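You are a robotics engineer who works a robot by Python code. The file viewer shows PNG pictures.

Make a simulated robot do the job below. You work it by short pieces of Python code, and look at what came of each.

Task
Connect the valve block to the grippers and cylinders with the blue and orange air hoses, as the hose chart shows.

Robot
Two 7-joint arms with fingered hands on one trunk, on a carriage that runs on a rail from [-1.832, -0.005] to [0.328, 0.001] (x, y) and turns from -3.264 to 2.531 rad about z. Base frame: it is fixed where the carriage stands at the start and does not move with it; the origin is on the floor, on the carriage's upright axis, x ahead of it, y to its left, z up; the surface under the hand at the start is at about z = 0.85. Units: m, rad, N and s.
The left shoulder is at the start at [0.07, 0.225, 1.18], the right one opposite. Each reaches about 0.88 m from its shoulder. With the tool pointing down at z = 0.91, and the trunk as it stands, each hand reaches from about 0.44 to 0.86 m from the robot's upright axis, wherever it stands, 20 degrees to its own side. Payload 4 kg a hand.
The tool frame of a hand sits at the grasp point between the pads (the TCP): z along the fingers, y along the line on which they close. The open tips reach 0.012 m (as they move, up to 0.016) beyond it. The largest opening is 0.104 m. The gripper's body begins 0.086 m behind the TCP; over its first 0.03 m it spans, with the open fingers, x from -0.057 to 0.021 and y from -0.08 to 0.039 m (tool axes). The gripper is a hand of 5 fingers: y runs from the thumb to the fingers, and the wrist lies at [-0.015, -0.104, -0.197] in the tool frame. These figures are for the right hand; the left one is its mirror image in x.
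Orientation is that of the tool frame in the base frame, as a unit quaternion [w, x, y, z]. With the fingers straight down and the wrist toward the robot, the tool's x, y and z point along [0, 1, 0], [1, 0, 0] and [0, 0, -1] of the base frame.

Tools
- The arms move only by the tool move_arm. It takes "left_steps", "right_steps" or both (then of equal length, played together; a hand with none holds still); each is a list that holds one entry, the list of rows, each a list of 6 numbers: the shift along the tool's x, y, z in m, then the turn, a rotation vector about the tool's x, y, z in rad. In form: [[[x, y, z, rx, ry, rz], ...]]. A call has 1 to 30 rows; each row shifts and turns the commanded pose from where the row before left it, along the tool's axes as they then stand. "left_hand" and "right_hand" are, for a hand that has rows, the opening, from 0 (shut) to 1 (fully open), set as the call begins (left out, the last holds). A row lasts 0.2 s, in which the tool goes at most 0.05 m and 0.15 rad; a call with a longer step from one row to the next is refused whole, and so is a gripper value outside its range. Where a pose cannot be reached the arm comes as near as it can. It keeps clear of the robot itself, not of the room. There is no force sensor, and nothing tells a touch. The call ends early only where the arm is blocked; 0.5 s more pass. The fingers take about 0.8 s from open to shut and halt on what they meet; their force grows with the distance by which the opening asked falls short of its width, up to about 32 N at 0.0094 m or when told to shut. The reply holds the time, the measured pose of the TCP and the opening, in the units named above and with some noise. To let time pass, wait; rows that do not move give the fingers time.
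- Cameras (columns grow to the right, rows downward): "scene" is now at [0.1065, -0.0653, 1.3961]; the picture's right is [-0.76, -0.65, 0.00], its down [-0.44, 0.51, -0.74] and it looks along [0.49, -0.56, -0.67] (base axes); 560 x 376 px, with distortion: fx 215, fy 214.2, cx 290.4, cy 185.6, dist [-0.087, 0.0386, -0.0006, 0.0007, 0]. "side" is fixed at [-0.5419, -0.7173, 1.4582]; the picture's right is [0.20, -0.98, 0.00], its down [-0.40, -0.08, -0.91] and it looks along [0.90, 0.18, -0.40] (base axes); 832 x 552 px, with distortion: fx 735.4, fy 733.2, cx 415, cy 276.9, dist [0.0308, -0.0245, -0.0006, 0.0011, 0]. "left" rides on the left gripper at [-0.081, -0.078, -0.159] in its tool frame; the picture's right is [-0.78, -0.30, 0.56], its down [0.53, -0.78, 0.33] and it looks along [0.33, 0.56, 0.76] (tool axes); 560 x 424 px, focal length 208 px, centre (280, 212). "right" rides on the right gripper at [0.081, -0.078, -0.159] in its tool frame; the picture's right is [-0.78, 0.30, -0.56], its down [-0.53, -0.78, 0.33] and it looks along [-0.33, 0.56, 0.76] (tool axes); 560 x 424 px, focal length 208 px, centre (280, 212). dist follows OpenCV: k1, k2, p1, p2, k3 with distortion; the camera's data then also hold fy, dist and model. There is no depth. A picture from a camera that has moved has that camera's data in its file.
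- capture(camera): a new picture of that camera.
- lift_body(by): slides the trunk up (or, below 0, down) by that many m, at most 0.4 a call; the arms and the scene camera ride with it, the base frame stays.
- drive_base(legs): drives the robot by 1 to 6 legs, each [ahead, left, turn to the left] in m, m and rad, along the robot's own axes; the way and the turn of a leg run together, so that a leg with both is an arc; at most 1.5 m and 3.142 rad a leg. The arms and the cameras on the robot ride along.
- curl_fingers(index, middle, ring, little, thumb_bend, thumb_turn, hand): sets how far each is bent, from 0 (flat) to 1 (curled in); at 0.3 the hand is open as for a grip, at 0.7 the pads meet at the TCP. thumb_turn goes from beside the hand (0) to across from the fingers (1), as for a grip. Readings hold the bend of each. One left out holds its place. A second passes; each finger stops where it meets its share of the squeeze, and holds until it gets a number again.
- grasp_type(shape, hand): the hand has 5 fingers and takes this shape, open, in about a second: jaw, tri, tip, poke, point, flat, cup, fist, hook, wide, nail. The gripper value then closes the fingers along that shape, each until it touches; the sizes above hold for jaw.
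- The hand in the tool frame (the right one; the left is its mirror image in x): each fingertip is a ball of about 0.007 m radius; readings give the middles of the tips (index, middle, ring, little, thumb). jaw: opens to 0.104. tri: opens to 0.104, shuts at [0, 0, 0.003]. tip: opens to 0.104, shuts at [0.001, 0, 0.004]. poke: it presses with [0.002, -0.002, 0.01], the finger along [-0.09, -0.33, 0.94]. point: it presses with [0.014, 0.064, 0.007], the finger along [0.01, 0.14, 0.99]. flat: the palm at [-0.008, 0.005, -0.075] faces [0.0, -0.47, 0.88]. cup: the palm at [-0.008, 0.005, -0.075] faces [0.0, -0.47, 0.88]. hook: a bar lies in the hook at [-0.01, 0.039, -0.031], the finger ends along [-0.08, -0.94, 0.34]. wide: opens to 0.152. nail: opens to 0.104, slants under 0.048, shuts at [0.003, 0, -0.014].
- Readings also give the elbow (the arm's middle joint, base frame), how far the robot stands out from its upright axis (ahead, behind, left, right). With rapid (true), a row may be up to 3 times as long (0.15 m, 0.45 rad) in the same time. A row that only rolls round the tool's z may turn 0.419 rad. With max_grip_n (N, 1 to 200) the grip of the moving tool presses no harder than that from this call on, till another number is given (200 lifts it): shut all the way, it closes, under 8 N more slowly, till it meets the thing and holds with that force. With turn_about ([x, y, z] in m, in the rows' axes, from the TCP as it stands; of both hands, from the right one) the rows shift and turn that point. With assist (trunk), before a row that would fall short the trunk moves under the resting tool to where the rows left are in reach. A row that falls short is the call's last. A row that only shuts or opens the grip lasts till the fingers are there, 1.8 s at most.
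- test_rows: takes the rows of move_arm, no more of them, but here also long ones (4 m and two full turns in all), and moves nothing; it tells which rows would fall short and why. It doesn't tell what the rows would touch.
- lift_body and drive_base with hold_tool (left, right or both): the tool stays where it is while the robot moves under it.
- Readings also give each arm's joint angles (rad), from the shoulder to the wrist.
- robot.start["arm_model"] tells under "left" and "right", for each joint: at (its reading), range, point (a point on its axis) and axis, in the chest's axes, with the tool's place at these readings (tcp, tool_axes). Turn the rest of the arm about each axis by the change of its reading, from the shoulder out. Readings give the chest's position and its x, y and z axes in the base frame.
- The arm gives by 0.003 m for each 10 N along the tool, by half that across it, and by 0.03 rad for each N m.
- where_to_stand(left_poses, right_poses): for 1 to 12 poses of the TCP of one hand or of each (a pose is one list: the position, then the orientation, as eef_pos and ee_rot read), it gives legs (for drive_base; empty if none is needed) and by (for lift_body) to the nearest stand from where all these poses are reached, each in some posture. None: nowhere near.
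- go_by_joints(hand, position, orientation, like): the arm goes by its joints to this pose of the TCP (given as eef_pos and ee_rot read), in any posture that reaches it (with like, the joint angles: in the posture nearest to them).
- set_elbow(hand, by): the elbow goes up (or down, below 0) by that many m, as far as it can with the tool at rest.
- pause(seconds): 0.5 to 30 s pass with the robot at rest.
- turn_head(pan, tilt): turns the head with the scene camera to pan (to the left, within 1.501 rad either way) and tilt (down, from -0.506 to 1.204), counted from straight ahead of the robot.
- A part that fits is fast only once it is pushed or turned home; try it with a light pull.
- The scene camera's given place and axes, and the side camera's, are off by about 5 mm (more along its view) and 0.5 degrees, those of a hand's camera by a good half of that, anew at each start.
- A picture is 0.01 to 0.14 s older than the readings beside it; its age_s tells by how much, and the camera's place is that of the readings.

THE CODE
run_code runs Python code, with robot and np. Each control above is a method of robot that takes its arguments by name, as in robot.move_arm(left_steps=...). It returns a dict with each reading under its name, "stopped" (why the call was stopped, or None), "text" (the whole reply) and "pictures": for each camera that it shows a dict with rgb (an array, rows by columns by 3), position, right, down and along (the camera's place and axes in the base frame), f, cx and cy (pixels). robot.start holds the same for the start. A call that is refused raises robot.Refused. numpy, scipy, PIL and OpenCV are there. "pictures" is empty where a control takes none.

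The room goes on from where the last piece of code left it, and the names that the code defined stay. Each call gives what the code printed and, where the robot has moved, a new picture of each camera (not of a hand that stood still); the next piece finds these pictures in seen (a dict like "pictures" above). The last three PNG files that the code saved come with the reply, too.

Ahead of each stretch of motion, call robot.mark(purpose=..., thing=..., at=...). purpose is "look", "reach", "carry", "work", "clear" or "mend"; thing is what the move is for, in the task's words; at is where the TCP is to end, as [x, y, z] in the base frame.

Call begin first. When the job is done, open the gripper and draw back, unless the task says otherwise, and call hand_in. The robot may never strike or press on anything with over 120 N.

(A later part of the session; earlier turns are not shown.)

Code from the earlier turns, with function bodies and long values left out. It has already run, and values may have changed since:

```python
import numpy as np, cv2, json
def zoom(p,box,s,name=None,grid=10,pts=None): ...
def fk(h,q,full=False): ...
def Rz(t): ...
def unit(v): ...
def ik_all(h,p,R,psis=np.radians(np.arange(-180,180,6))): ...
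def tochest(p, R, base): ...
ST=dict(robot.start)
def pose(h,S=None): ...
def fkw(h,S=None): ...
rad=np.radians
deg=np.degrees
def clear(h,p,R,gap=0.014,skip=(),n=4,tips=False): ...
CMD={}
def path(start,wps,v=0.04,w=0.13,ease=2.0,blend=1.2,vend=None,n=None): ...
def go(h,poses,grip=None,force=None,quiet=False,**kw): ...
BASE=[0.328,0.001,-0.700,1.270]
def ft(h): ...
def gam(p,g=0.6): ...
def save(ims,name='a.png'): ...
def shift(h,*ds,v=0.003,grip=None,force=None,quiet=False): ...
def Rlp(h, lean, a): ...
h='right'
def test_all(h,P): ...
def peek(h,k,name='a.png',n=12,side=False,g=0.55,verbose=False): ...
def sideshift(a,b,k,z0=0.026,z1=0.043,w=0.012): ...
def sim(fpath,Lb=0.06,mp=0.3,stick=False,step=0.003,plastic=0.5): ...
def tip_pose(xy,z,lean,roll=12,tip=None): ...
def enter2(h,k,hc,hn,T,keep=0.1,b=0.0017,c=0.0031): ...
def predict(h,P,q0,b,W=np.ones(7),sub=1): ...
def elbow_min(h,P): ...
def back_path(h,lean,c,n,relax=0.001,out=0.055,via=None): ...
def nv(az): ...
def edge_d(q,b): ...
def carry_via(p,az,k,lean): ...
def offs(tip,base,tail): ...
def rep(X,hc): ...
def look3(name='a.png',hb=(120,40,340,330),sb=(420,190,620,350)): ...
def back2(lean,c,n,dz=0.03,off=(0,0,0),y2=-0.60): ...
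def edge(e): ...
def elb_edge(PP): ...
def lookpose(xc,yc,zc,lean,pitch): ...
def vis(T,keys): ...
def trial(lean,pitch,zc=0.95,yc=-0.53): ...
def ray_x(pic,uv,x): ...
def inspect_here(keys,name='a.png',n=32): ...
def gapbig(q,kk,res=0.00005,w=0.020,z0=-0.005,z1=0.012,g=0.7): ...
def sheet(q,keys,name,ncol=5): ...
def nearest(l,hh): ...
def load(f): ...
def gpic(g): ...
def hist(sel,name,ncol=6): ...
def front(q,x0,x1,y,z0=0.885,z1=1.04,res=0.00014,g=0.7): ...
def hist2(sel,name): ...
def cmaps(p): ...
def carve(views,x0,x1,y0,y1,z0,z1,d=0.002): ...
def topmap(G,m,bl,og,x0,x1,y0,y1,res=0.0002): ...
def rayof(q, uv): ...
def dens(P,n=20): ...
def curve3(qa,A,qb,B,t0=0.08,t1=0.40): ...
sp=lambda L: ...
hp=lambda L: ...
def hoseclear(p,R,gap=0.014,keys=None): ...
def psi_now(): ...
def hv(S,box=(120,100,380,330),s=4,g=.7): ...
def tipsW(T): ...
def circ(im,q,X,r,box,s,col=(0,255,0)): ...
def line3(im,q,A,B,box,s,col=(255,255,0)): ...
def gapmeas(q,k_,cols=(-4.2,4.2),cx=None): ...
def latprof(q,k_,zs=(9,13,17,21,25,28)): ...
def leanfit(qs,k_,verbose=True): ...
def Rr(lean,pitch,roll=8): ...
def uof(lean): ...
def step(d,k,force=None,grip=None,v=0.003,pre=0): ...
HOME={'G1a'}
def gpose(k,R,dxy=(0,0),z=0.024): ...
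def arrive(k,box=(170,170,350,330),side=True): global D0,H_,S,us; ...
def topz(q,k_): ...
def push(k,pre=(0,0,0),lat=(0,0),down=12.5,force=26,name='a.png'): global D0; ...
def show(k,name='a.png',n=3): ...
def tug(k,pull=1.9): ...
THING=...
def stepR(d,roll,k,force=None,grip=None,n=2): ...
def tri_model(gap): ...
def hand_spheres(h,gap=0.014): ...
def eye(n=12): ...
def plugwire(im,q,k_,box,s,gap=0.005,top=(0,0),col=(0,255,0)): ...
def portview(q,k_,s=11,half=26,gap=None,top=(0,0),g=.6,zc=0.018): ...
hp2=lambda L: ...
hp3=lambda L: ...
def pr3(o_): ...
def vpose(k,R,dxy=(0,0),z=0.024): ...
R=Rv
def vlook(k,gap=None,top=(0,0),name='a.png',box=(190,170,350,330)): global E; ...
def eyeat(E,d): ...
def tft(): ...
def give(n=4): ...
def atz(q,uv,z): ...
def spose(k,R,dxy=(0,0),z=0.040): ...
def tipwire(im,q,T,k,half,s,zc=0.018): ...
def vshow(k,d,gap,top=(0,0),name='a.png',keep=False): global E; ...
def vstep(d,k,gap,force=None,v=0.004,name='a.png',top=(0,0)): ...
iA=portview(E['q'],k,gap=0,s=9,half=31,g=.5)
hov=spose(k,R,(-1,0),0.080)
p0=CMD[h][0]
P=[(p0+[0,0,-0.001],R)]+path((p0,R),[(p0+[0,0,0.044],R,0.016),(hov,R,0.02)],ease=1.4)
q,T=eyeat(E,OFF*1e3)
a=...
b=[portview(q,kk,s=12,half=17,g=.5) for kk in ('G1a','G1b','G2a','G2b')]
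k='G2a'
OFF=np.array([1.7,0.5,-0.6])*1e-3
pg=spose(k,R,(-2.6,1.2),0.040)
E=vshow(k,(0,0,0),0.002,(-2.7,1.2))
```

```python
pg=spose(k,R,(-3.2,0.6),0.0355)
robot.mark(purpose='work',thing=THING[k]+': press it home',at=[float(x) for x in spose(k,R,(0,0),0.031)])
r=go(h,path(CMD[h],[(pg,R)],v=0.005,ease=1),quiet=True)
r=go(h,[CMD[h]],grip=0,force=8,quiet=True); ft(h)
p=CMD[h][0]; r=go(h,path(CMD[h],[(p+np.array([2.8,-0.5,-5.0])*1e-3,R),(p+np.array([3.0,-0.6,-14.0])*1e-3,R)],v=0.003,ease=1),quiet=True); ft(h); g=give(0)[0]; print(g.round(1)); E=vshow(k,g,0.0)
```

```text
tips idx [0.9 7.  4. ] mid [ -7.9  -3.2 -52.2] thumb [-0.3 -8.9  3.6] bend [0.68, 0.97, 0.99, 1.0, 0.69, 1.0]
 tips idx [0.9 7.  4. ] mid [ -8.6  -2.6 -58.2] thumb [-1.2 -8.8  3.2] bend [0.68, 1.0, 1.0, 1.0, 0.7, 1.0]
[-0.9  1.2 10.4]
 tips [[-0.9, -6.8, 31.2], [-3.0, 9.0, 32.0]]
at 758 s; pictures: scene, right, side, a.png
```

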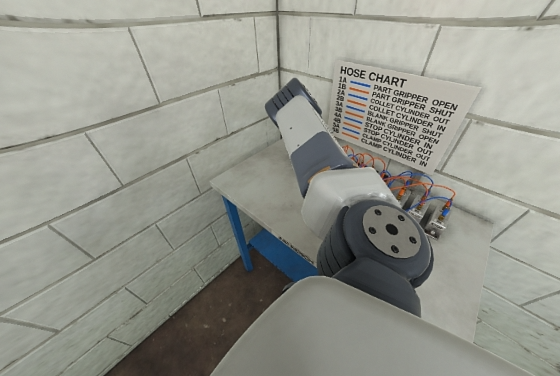

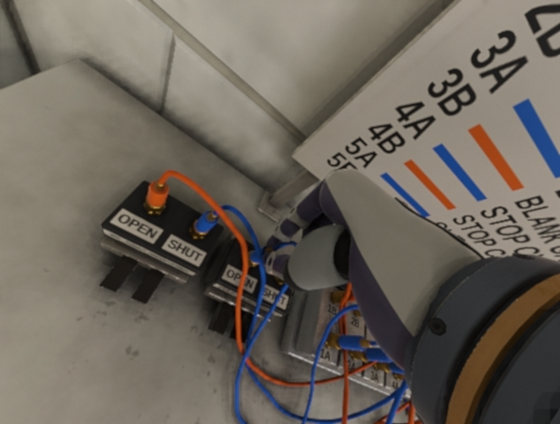

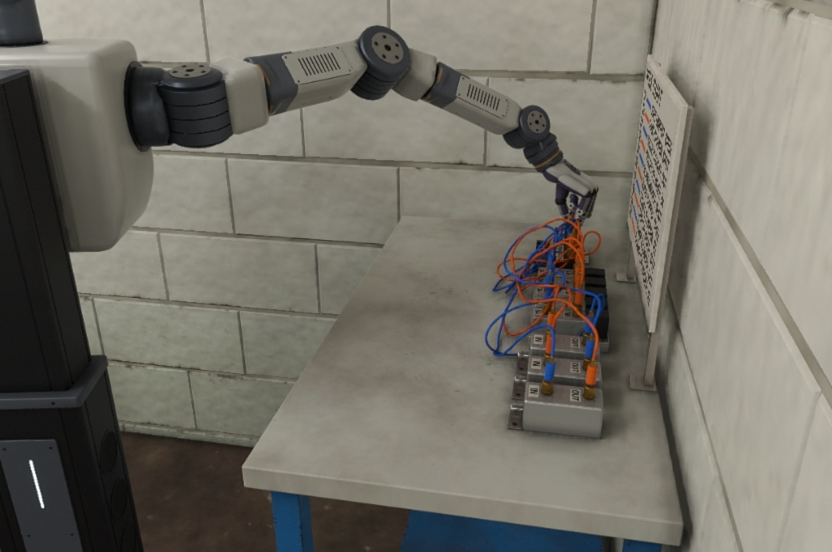

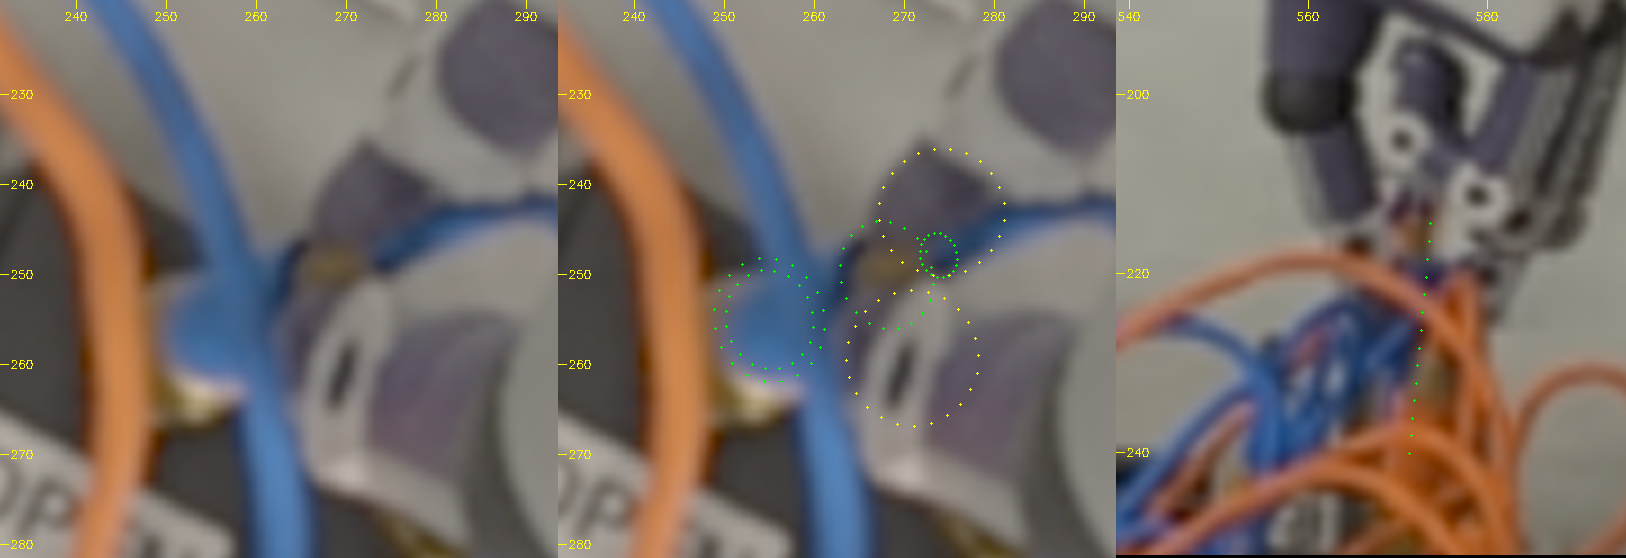

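```python
def release_to(k2,R2,dxy=(0,0),zh=0.080,zup=0.046,g=None,via=None,grip=0.17):
    shift(h,(0,0,g[2]-0.5),v=0.006,quiet=True)
    p0,R0=CMD[h]; hov=spose(k2,R2,dxy,zh)
    robot.mark(purpose='reach',thing=THING[k2]+', to press it home',at=[float(x) for x in spose(k2,R2,dxy)])
    P=[(p0+[0,0,0.002],R0)]+path((p0+[0,0,0.002],R0),[(p0+[0,0,zup],R0,0.018)]+(via or [])+[(hov,R2,0.024)],ease=1.4)
    return go(h,P,grip=grip,force=200)
def hlook():
    global E
    E=eye(16); q,T=eyeat(E,OFF*1e3); E['q']=q; E['T']=T; TOPS.append(E); return q
TOPS=[]
r=release_to('G2b',R,(-2,0),g=g); k='G2b'; q=hlook()
save([np.vstack([np.hstack([portview(q,'G1b',gap=0,s=12,half=17,g=.5),portview(q,'G2a',gap=0,s=12,half=17,g=.5),portview(q,k,gap=0.0062,top=(-2,0),s=12,half=17,g=.5)]),np.hstack([portview(q,kk,s=12,half=17,g=.5) for kk in ('G1b','G2a',k)])])],'a.png')
```

```text
t=761.1 right at [ 0.8408 -0.7533  1.0008] meas-cmd [ 2.1751  1.5491 -0.266 ] [ 0.23 -0.11  0.23] fk-cmd [2.8 0.4 0.2] gap 0.018 q [2.046, 0.756, 2.178, 1.073, 0.225, 0.461, -2.428] elbow [0.7166, -0.3922, 1.3469] chest z 1.252
at 761 s; pictures: scene, right, side, a.png
```

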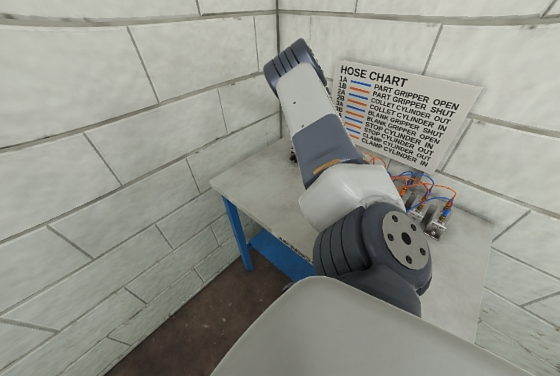

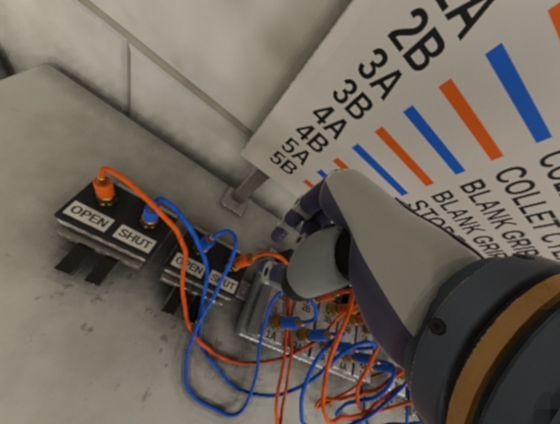

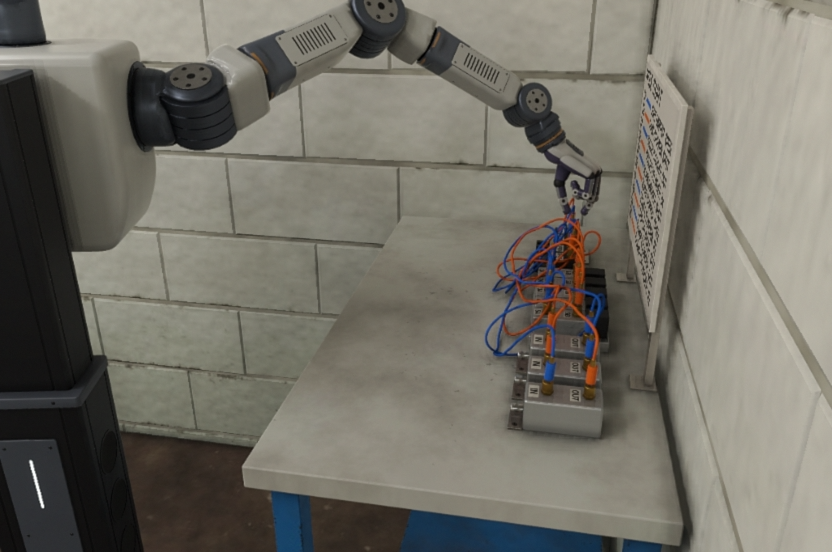

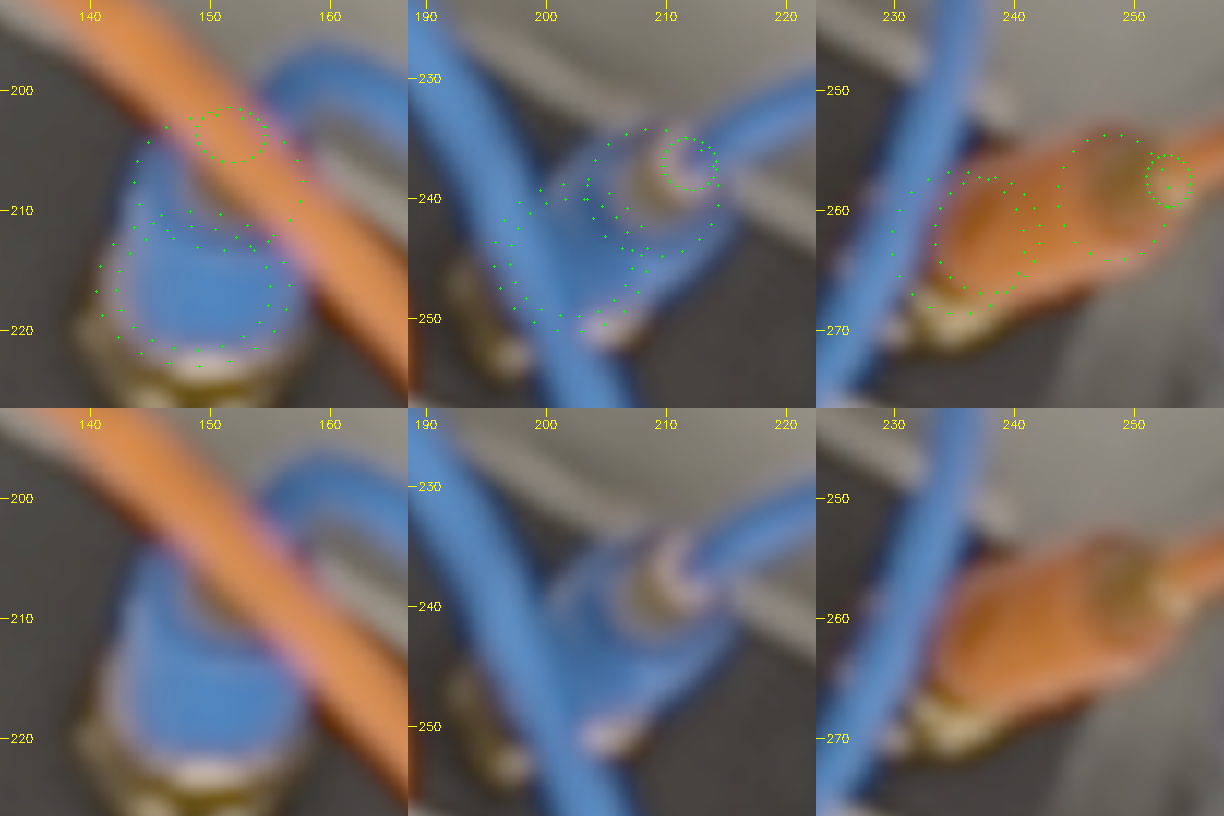

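```python
HOME.add('G2a')
def down_to(k,R,top,gap,z=None,grip=None):
    z=z or gap+0.0345; pg=spose(k,R,np.array(top)*0.93,z)
    r=go(h,path(CMD[h],[(pg+[0,0,0.022],R,0.014),(pg,R,0.009)],ease=1.3),grip=grip,quiet=True); ft(h); print(' give',give(0)[0].round(1))
    return vshow(k,(0,0,0),gap,top)
E=down_to(k,R,(-2,0),0.0062)
```

```text
tips idx [ 0.3 16.3  3.8] mid [ -9.5  -3.8 -47.4] thumb [  0.6 -17.2   2.9] bend [0.63, 0.93, 0.95, 0.96, 0.63, 1.0]
 give [ 0.2  1.  -0.5]
 tips [[-2.3, -17.3, 40.2], [-2.0, 16.2, 41.1]]
at 763 s; pictures: scene, right, side, a.png
```

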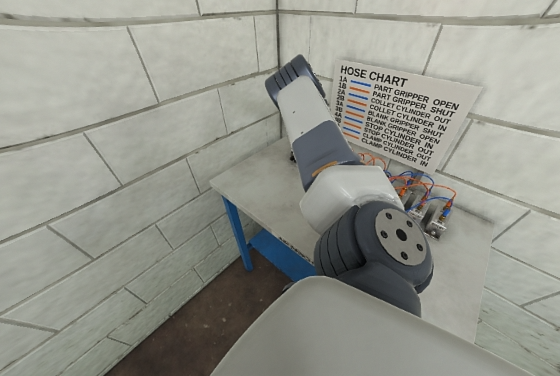

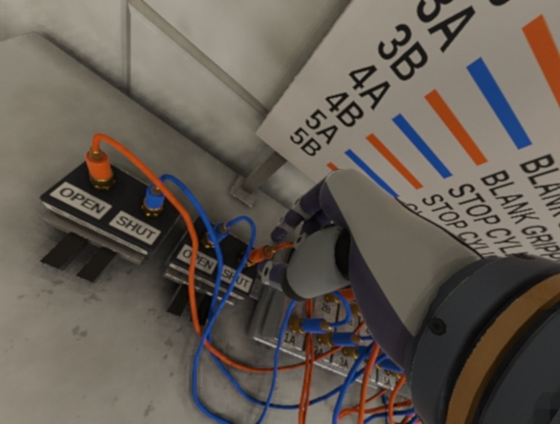

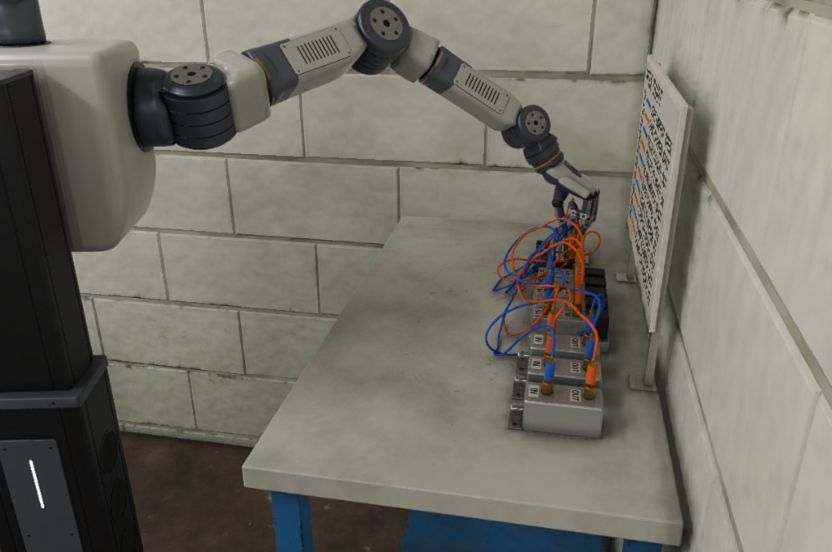

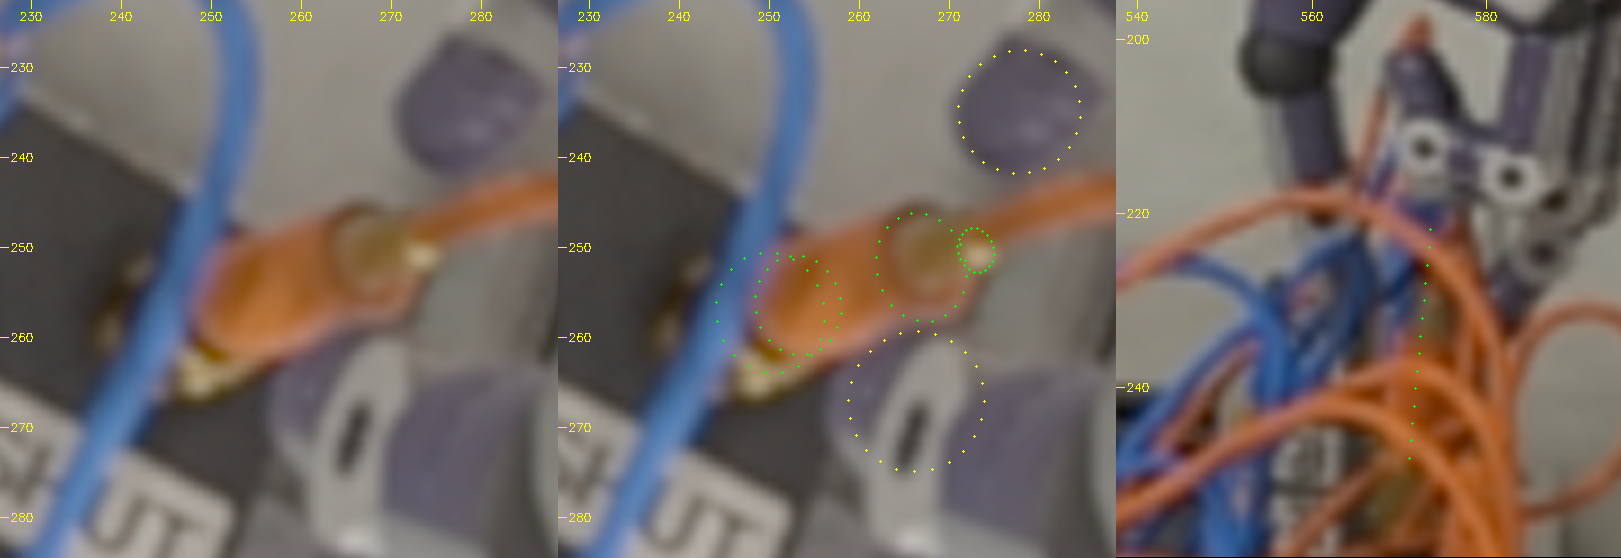

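```python
def pinch_push(k,top,pre=(0,0),endz=0.0212):
    R=CMD[h][1]; robot.mark(purpose='work',thing=THING[k]+': press it home',at=[float(x) for x in spose(k,R,(0,0),0.0315)])
    p=CMD[h][0]+np.array([pre[0],pre[1],0])*1e-3
    if np.hypot(*pre)>0.9: go(h,[(p,R)],quiet=True)
    go(h,[(p,R)],grip=0,force=8,quiet=True); ft(h); f=np.array(ST[h+'_fingertips'])*1e3; dist=np.linalg.norm(f[0]-f[4])
    if not 14.5<dist<19.2: print('ODD PINCH',dist); vshow(k,(0,0,0),0.006,top); return None
    ax=p-np.array([top[0],top[1],0])*0.93e-3; ze=spose(k,R,(0,0),endz)[2]
    go(h,path(CMD[h],[(ax+[0,0,-0.006],R,0.003),(np.r_[ax[:2],ze],R,0.0035)],ease=1),quiet=True); ft(h); g=give(0)[0]; print(' t',ST['t'],'give',g.round(1),'~%.0f N'%(g[2]/0.3)); vshow(k,g,0.0); return g
g=pinch_push(k,(-2,0),pre=(-0.5,0))
```

```text
tips idx [1.4 6.7 5. ] mid [ -8.5  -4.1 -52.5] thumb [-0.9 -9.4  4.2] bend [0.66, 0.97, 0.99, 1.0, 0.7, 1.0]
 tips idx [1.2 7.1 5.7] mid [ -9.   -2.3 -59.1] thumb [-2.2 -9.4  4.1] bend [0.66, 1.0, 1.0, 1.0, 0.7, 1.0]
 t 765.7 give [1.  0.7 9.8] ~33 N
 tips [[1.0, -7.4, 28.6], [-2.4, 9.1, 30.2]]
at 766 s; pictures: scene, right, side, a.png
```

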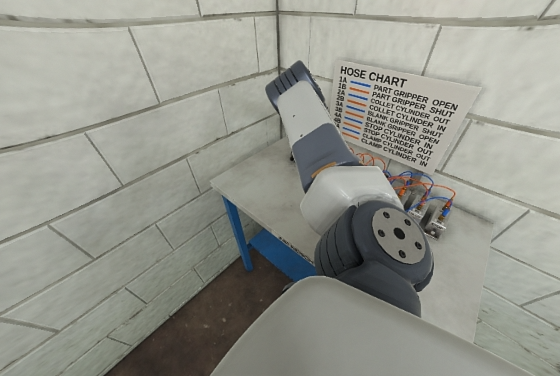

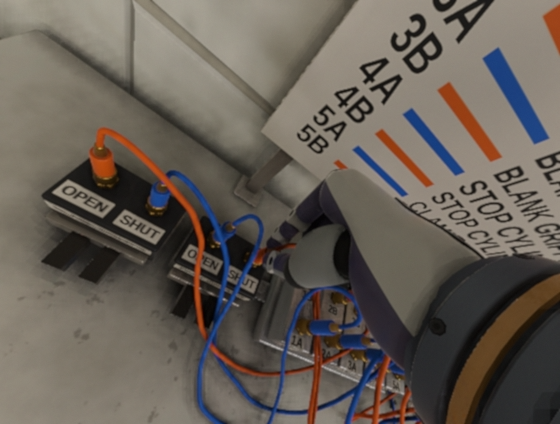

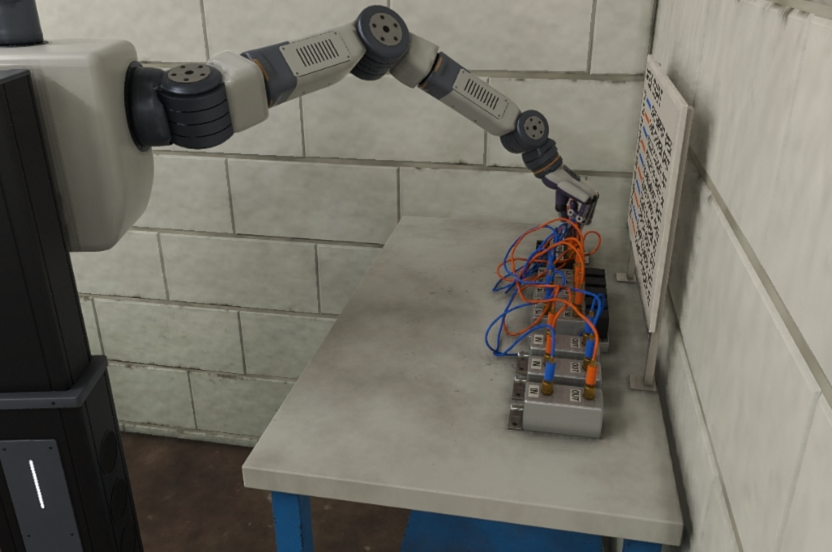

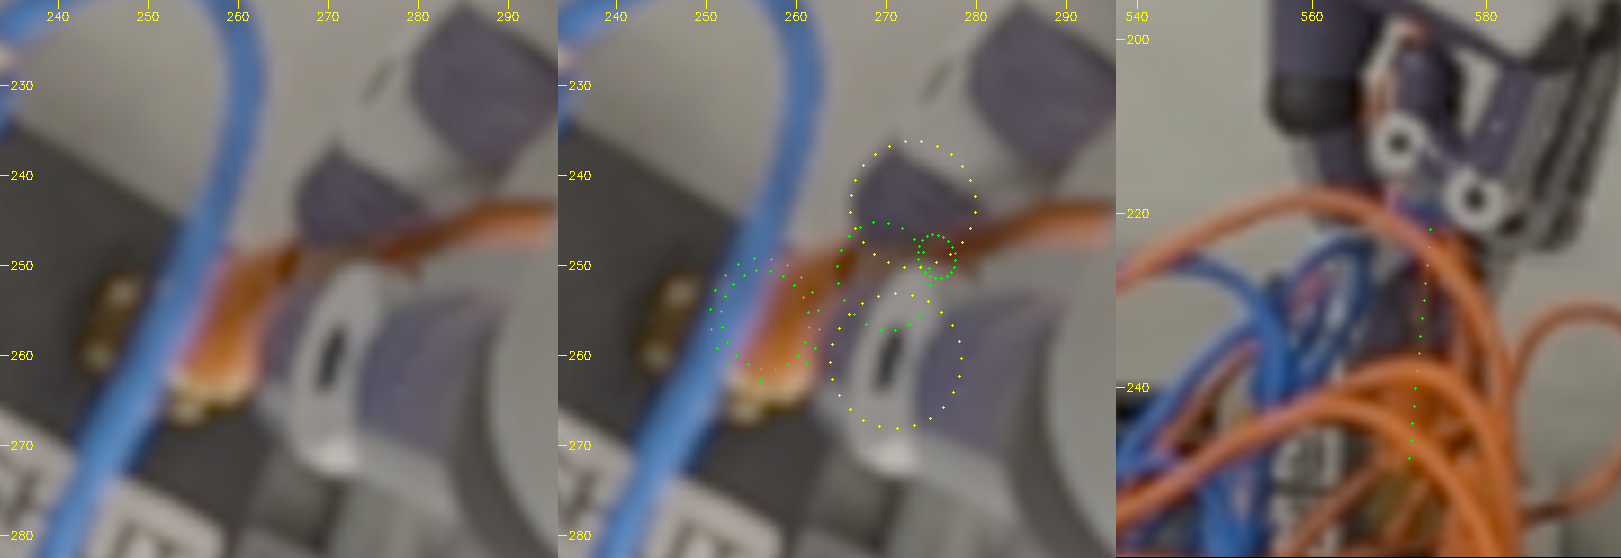

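```python
HOME.add('G2b'); R2=Rlp(h,70,0); p0=CMD[h][0]
via=[(spose('1B',Rlp(h,25,0),(50,8),0.112),Rlp(h,25,0),0.022)]
Ptest=path(CMD[h],[(p0+[0,0,0.056],R)]+via+[(spose('1B',R2,(0,0),0.112),R2),(spose('1B',R2,(0,0),0.02),R2)],v=0.03); print(test_all(h,Ptest)); print(sorted([clear(h,a,b,0.018,('1B','G2b'),1)[0] for a,b in Ptest])[:2])
r=release_to('1B',R2,(0,0),zh=0.112,g=g,via=via); k='1B'; R=R2; q=hlook()
save([zoom(gam(q,.6),(60,120,380,400),4.2,grid=20)],'a.png')
```

```text
right hand would fall short: row 9, 10, 11, 12, 13 (row 9: joint 1, 7 at its end (1 is at the shoulder); short by 0.007 m and 0.105 rad; another posture of the arm reaches the last pose; with assist the robot looks for a place from which the rows are in reach)
right fingertips at the last pose, as now bent (base frame): [[0.766, -0.766, 0.937], [0.754, -0.773, 1.001], [0.746, -0.787, 1.008], [0.74, -0.798, 1.013], [0.749, -0.764, 0.938]]
[(0.0044, '2B', 'thumb'), (0.0071, '2B', 'thumb')]
t=768.9 right at [ 0.7938 -0.76    1.034 ] meas-cmd [37.0203  5.8347 -1.1228] [ -0.16   0.03 -32.3 ] fk-cmd [37.8  6.3 -0.1] gap 0.0186 q [2.96, 1.0, 2.059, 1.272, -0.384, 0.253, -3.032] elbow [0.5587, -0.4772, 1.4136] chest z 1.2524
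at 769 s; pictures: scene, right, side, a.png
```

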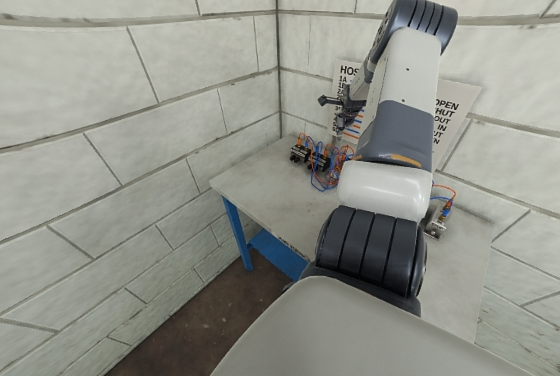

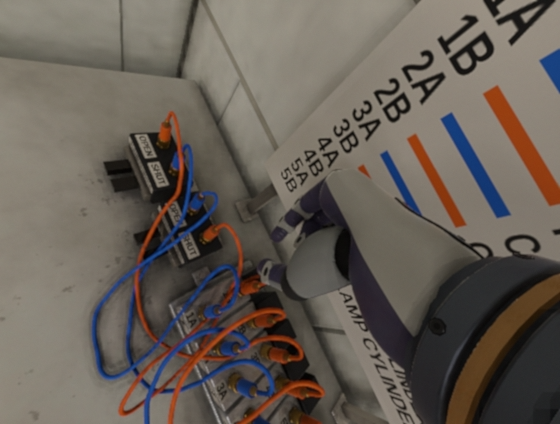

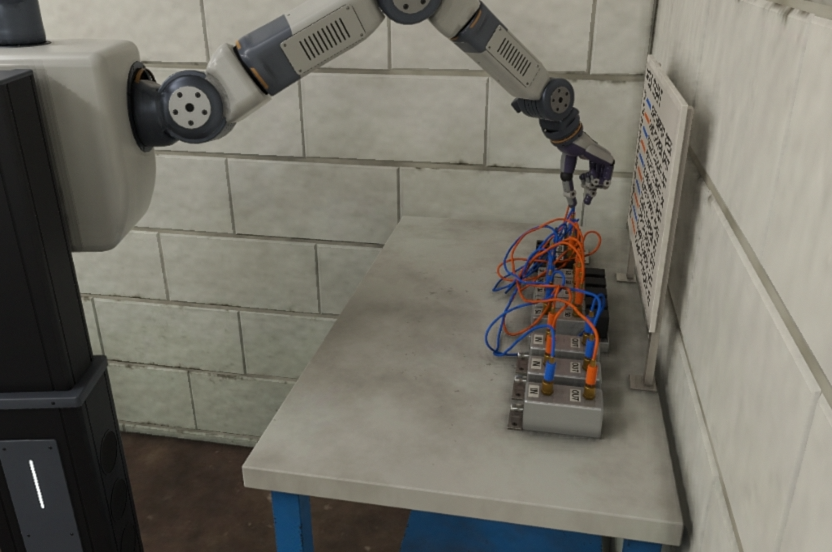

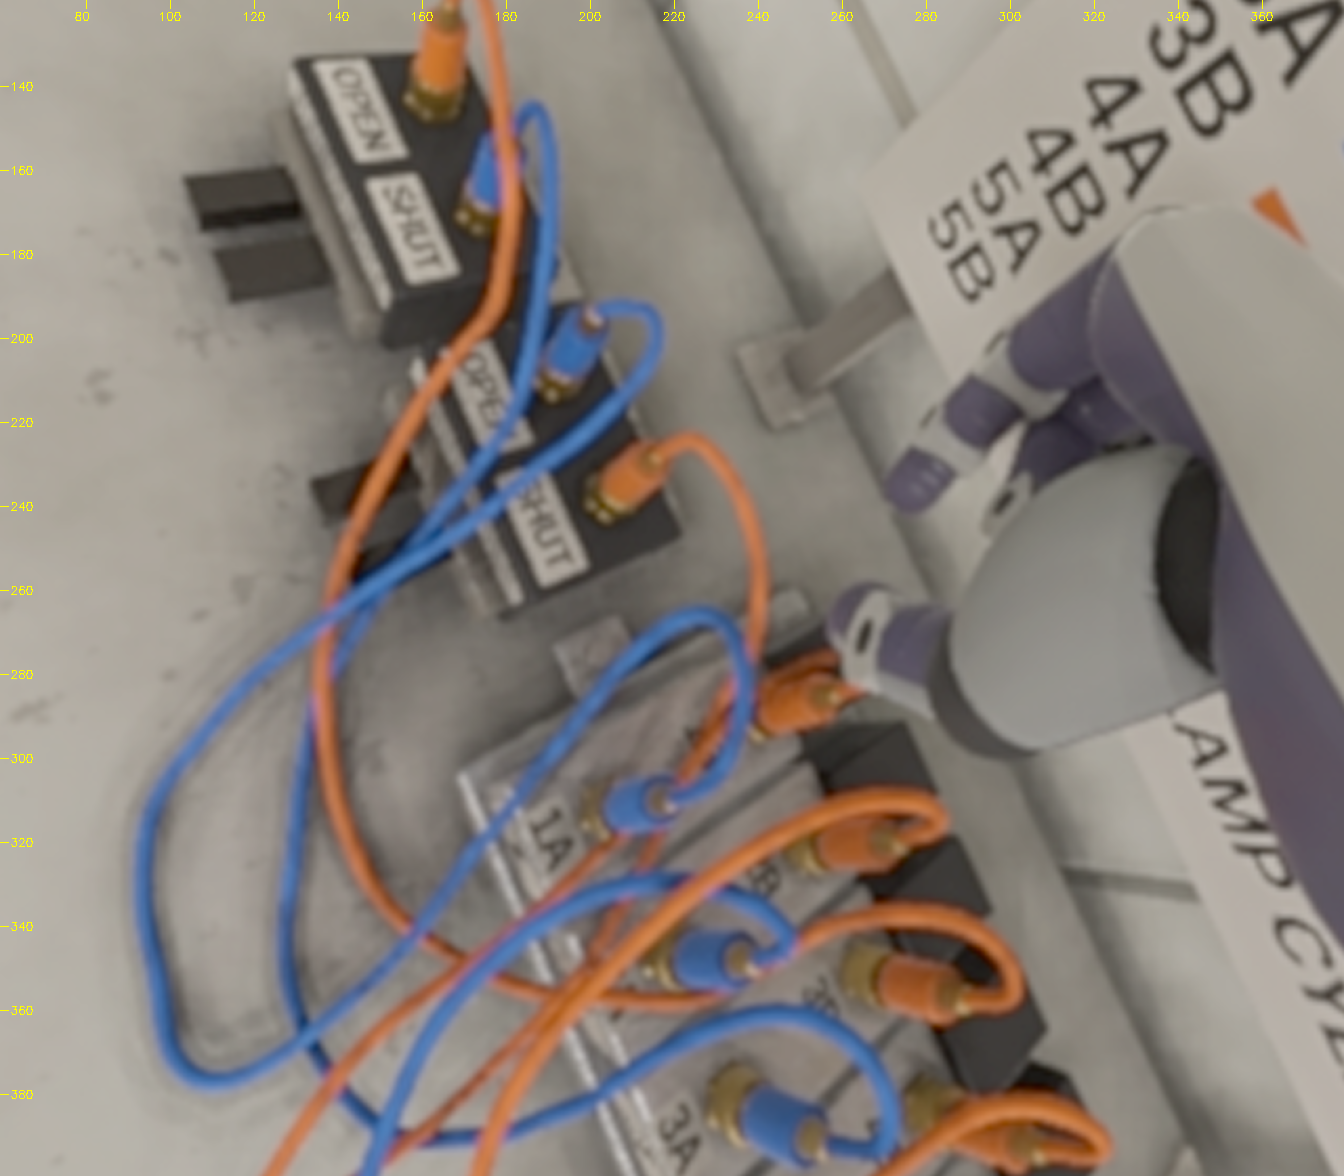

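```python
qn=np.array(ST[h+'_joint angles']); print(ST['chest position'],ST['trunk travel left (down, up)'])
for kk,lean in (('1B',70),('1B',90),('1A',0),('2B',65),('3A',10),('5B',40),('C1o',0),('C3i',0)):
    R_=Rlp(h,lean,0); p_=spose(kk,R_,(0,0),0.03)
    so=ik_all(h,*tochest(p_,R_,BASE),psis=rad(np.arange(30,151,30.)))
    print(kk,lean)
    for s in so:
        if s[0][5]<0: print('    ',round(deg(s[2])),s[0].round(2),(Rz(BASE[2])@s[1]+[BASE[0],BASE[1],BASE[3]]).round(2))
```

```text
[0.3272, 0.0003, 1.2524] [-0.747, 0.193]
1B 70
     30 [-0.25  0.94  1.23  1.06  0.89 -1.32 -0.57] [ 0.48 -0.49  1.07]
     30 [ 2.89  2.2  -1.91  1.06  0.89 -1.32 -0.57] [ 0.48 -0.49  1.07]
     60 [-0.68  1.04  1.14  1.06  1.29 -1.08 -0.44] [ 0.43 -0.52  1.13]
     60 [ 2.46  2.1  -2.01  1.06  1.29 -1.08 -0.44] [ 0.43 -0.52  1.13]
     90 [ 1.95  1.99 -2.01  1.06  1.73 -0.81 -0.42] [ 0.41 -0.54  1.2 ]
     120 [ 1.29  1.9  -1.85  1.06  2.32 -0.57 -0.61] [ 0.44 -0.54  1.27]
1B 90
     30 [-0.21  1.06  1.21  0.81  1.07 -1.42 -1.01] [ 0.5  -0.5   1.11]
     30 [ 2.93  2.08 -1.93  0.81  1.07 -1.42 -1.01] [ 0.5  -0.5   1.11]
     60 [-0.61  1.14  1.08  0.81  1.54 -1.21 -0.96] [ 0.46 -0.52  1.15]
     60 [ 2.53  2.   -2.06  0.81  1.54 -1.21 -0.96] [ 0.46 -0.52  1.15]
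     90 [-1.07  1.24  1.03  0.81  2.04 -1.01 -1.01] [ 0.45 -0.54  1.2 ]
     90 [ 2.07  1.9  -2.11  0.81  2.04 -1.01 -1.01] [ 0.45 -0.54  1.2 ]
     120 [ 1.43  1.81 -1.98  0.81  2.63 -0.86 -1.19] [ 0.47 -0.54  1.26]
1A 0
     30 [-0.1   0.78  0.95  1.48  0.04 -1.64  0.87] [ 0.5  -0.45  1.02]
     60 [-0.53  0.99  0.88  1.48  0.43 -1.55  1.22] [ 0.44 -0.5   1.1 ]
     60 [ 2.62  2.15 -2.26  1.48  0.43 -1.55  1.22] [ 0.44 -0.5   1.1 ]
     90 [-1.14  1.2   1.03  1.48  0.78 -1.35  1.52] [ 0.43 -0.54  1.2 ]
     90 [ 2.    1.94 -2.11  1.48  0.78 -1.35  1.52] [ 0.43 -0.54  1.2 ]
     120 [ 0.93  1.86 -1.48  1.48  1.07 -1.06  1.75] [ 0.47 -0.54  1.3 ]
     150 [-0.04  1.99 -0.97  1.48  1.35 -0.72  1.91] [ 0.54 -0.51  1.38]
2B 65
     30 [-0.35  0.85  1.35  1.2   0.86 -1.36 -0.5 ] [ 0.44 -0.48  1.06]
     30 [ 2.79  2.29 -1.79  1.2   0.86 -1.36 -0.5 ] [ 0.44 -0.48  1.06]
     60 [-0.79  0.93  1.25  1.2   1.24 -1.09 -0.34] [ 0.39 -0.51  1.12]
     60 [ 2.35  2.21 -1.89  1.2   1.24 -1.09 -0.34] [ 0.39 -0.51  1.12]
     90 [ 1.87  2.12 -1.93  1.2   1.64 -0.79 -0.29] [ 0.37 -0.53  1.2 ]
     120 [ 1.3   2.02 -1.87  1.2   2.21 -0.51 -0.47] [ 0.4  -0.54  1.28]
3A 10
     30 [-0.33  0.63  1.23  1.7   0.2  -1.59  0.6 ] [ 0.42 -0.43  1.  ]
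     30 [ 2.81  2.52 -1.91  1.7   0.2  -1.59  0.6 ] [ 0.42 -0.43  1.  ]
     60 [-0.79  0.77  1.17  1.7   0.52 -1.44  0.97] [ 0.35 -0.48  1.09]
     60 [ 2.35  2.38 -1.97  1.7   0.52 -1.44  0.97] [ 0.35 -0.48  1.09]
     90 [ 1.82  2.23 -1.94  1.7   0.77 -1.2   1.3 ] [ 0.33 -0.52  1.2 ]
     120 [ 1.17  2.12 -1.76  1.7   0.95 -0.89  1.61] [ 0.37 -0.53  1.31]
     150 [ 0.42  2.1  -1.47  1.7   1.04 -0.55  1.93] [ 0.46 -0.51  1.4 ]
5B 40
     30 [-0.52  0.6   1.58  1.51  0.69 -1.4  -0.17] [ 0.37 -0.44  1.02]
     30 [ 2.62  2.54 -1.56  1.51  0.69 -1.4  -0.17] [ 0.37 -0.44  1.02]
     60 [-0.94  0.62  1.43  1.51  0.99 -1.13  0.09] [ 0.29 -0.46  1.1 ]
     60 [ 2.2   2.52 -1.71  1.51  0.99 -1.13  0.09] [ 0.29 -0.46  1.1 ]
     90 [ 1.77  2.45 -1.84  1.51  1.25 -0.8   0.28] [ 0.27 -0.48  1.2 ]
     120 [ 1.32  2.34 -1.92  1.51  1.54 -0.43  0.39] [ 0.3 -0.5  1.3]
     150 [ 0.82  2.21 -1.93  1.51  2.57 -0.09 -0.27] [ 0.38 -0.51  1.38]
C1o 0
     30 [-0.54  0.52  1.63  1.6   0.3  -1.49  0.42] [ 0.35 -0.42  1.01]
     60 [-0.96  0.52  1.46  1.6   0.6  -1.32  0.77] [ 0.27 -0.44  1.09]
     90 [ 1.76  2.55 -1.83  1.6   0.84 -1.06  1.08] [ 0.24 -0.46  1.2 ]
     120 [ 1.32  2.43 -1.94  1.6   1.01 -0.75  1.38] [ 0.27 -0.49  1.31]
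     150 [ 0.85  2.29 -1.99  1.6   1.07 -0.41  1.73] [ 0.35 -0.5   1.39]
C3i 0
     30 [-0.63  0.24  1.92  1.76  0.49 -1.49  0.16] [ 0.28 -0.34  1.  ]
     60 [-1.02  0.16  1.65  1.76  0.75 -1.24  0.51] [ 0.19 -0.34  1.08]
at 769 s; pictures: none, as the robot has not moved
```

```python
pm=(pose(h)[0]+fkw(h)[0])/2; Rm=pose(h)[1]; print(pm,Rm.round(3))
chest=np.array(ST['chest position']); Rb=np.array(ST['chest axes']).T
def swing(qa,qb,n=30):
    out=[]
    for s in np.linspace(0,1,n):
        q_=qa+(qb-qa)*s; p_,R_,pts,_=fk(h,q_,True); p_=chest+Rb@p_; R_=Rb@R_
        S_,_n=hand_spheres(h,0.018); X=S_[:,:3]@R_.T+p_; out.append((p_,(X[:,1]-S_[:,3]).min(),(X[:,2]-S_[:,3]).min(),chest+Rb@pts[3]))
    return out
for pos,lean in (((0.76,-0.60,1.10),20),((0.74,-0.55,1.12),15),((0.78,-0.66,1.10),25)):
    R_=Rlp(h,lean,0); so=ik_all(h,*tochest(np.array(pos),R_,BASE),psis=rad(np.arange(-170,-60,5.)))
    qa=min([s for s in so if s[0][5]>0],key=lambda s:((s[0]-qn)**2).sum())[0]; print(pos,qa.round(2))
    for pos2,lean2 in (((0.76,-0.64,1.08),70),((0.758,-0.7645,1.04),70)):
      so=ik_all(h,*tochest(np.array(pos2),Rlp(h,lean2,0),BASE),psis=rad([-60,-30,0,30]))
      for s in so:
        if s[0][5]<0 and s[0][1]<1.57:
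            o=swing(qa,s[0]); P_=np.array([x[0] for x in o]); d=unit(np.array(pos2)-pos); dev=np.linalg.norm((P_-pos)-np.outer((P_-pos)@d,d),axis=1).max()
            print('    ',pos2,round(deg(s[2])),s[0].round(2),'dev %.2f ymin %.3f zmin %.3f elbow zmin %.2f'%(dev,min(x[1] for x in o),min(x[2] for x in o),min(x[3][2] for x in o)))
```

```text
[ 0.7942 -0.7598  1.0345] [[ 0.791  0.612 -0.001]
 [ 0.612 -0.791 -0.003]
 [-0.003  0.001 -1.   ]]
(0.76, -0.6, 1.1) [ 2.68  0.37  2.03  1.95  0.27  0.06 -2.99]
     (0.76, -0.64, 1.08) -60 [ 1.17  0.57  1.39  1.7  -0.56 -1.92 -1.31] dev 0.14 ymin -0.786 zmin 1.067 elbow zmin 1.15
     (0.76, -0.64, 1.08) 0 [ 0.23  0.78  1.25  1.7   0.46 -1.96 -0.46] dev 0.23 ymin -0.833 zmin 1.067 elbow zmin 1.03
     (0.76, -0.64, 1.08) 30 [-0.31  0.89  1.29  1.7   0.89 -1.71 -0.14] dev 0.28 ymin -0.848 zmin 1.053 elbow zmin 1.04
     (0.758, -0.7645, 1.04) -60 [ 1.1   0.9   1.51  1.13 -0.47 -1.65 -1.26] dev 0.14 ymin -0.848 zmin 1.027 elbow zmin 1.16
     (0.758, -0.7645, 1.04) -30 [ 0.66  0.93  1.41  1.13  0.   -1.72 -0.98] dev 0.16 ymin -0.867 zmin 1.027 elbow zmin 1.11
     (0.758, -0.7645, 1.04) 0 [ 0.2   0.98  1.34  1.13  0.47 -1.65 -0.7 ] dev 0.20 ymin -0.885 zmin 1.027 elbow zmin 1.08
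     (0.758, -0.7645, 1.04) 30 [-0.3   1.05  1.31  1.13  0.91 -1.47 -0.48] dev 0.23 ymin -0.898 zmin 1.027 elbow zmin 1.07
(0.74, -0.55, 1.12) [ 2.67  0.18  2.03  2.11  0.22  0.08 -2.8 ]
     (0.76, -0.64, 1.08) -60 [ 1.17  0.57  1.39  1.7  -0.56 -1.92 -1.31] dev 0.13 ymin -0.752 zmin 1.067 elbow zmin 1.15
     (0.76, -0.64, 1.08) 0 [ 0.23  0.78  1.25  1.7   0.46 -1.96 -0.46] dev 0.21 ymin -0.801 zmin 1.067 elbow zmin 1.03
     (0.76, -0.64, 1.08) 30 [-0.31  0.89  1.29  1.7   0.89 -1.71 -0.14] dev 0.26 ymin -0.818 zmin 1.067 elbow zmin 1.03
     (0.758, -0.7645, 1.04) -60 [ 1.1   0.9   1.51  1.13 -0.47 -1.65 -1.26] dev 0.13 ymin -0.833 zmin 1.027 elbow zmin 1.16
     (0.758, -0.7645, 1.04) -30 [ 0.66  0.93  1.41  1.13  0.   -1.72 -0.98] dev 0.15 ymin -0.841 zmin 1.027 elbow zmin 1.11
     (0.758, -0.7645, 1.04) 0 [ 0.2   0.98  1.34  1.13  0.47 -1.65 -0.7 ] dev 0.18 ymin -0.858 zmin 1.027 elbow zmin 1.08
     (0.758, -0.7645, 1.04) 30 [-0.3   1.05  1.31  1.13  0.91 -1.47 -0.48] dev 0.21 ymin -0.873 zmin 1.027 elbow zmin 1.06
(0.78, -0.66, 1.1) [2.38 0.42 1.87 1.71 1.36 0.41 2.29]
     (0.76, -0.64, 1.08) -60 [ 1.17  0.57  1.39  1.7  -0.56 -1.92 -1.31] dev 0.26 ymin -0.841 zmin 1.067 elbow zmin 1.15
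     (0.76, -0.64, 1.08) 0 [ 0.23  0.78  1.25  1.7   0.46 -1.96 -0.46] dev 0.33 ymin -0.838 zmin 1.067 elbow zmin 1.03
     (0.76, -0.64, 1.08) 30 [-0.31  0.89  1.29  1.7   0.89 -1.71 -0.14] dev 0.36 ymin -0.839 zmin 1.066 elbow zmin 1.04
     (0.758, -0.7645, 1.04) -60 [ 1.1   0.9   1.51  1.13 -0.47 -1.65 -1.26] dev 0.29 ymin -0.896 zmin 1.027 elbow zmin 1.16
     (0.758, -0.7645, 1.04) -30 [ 0.66  0.93  1.41  1.13  0.   -1.72 -0.98] dev 0.31 ymin -0.892 zmin 1.027 elbow zmin 1.11
     (0.758, -0.7645, 1.04) 0 [ 0.2   0.98  1.34  1.13  0.47 -1.65 -0.7 ] dev 0.32 ymin -0.890 zmin 1.027 elbow zmin 1.08
     (0.758, -0.7645, 1.04) 30 [-0.3   1.05  1.31  1.13  0.91 -1.47 -0.48] dev 0.34 ymin -0.891 zmin 1.027 elbow zmin 1.07
at 769 s; pictures: none, as the robot has not moved
```

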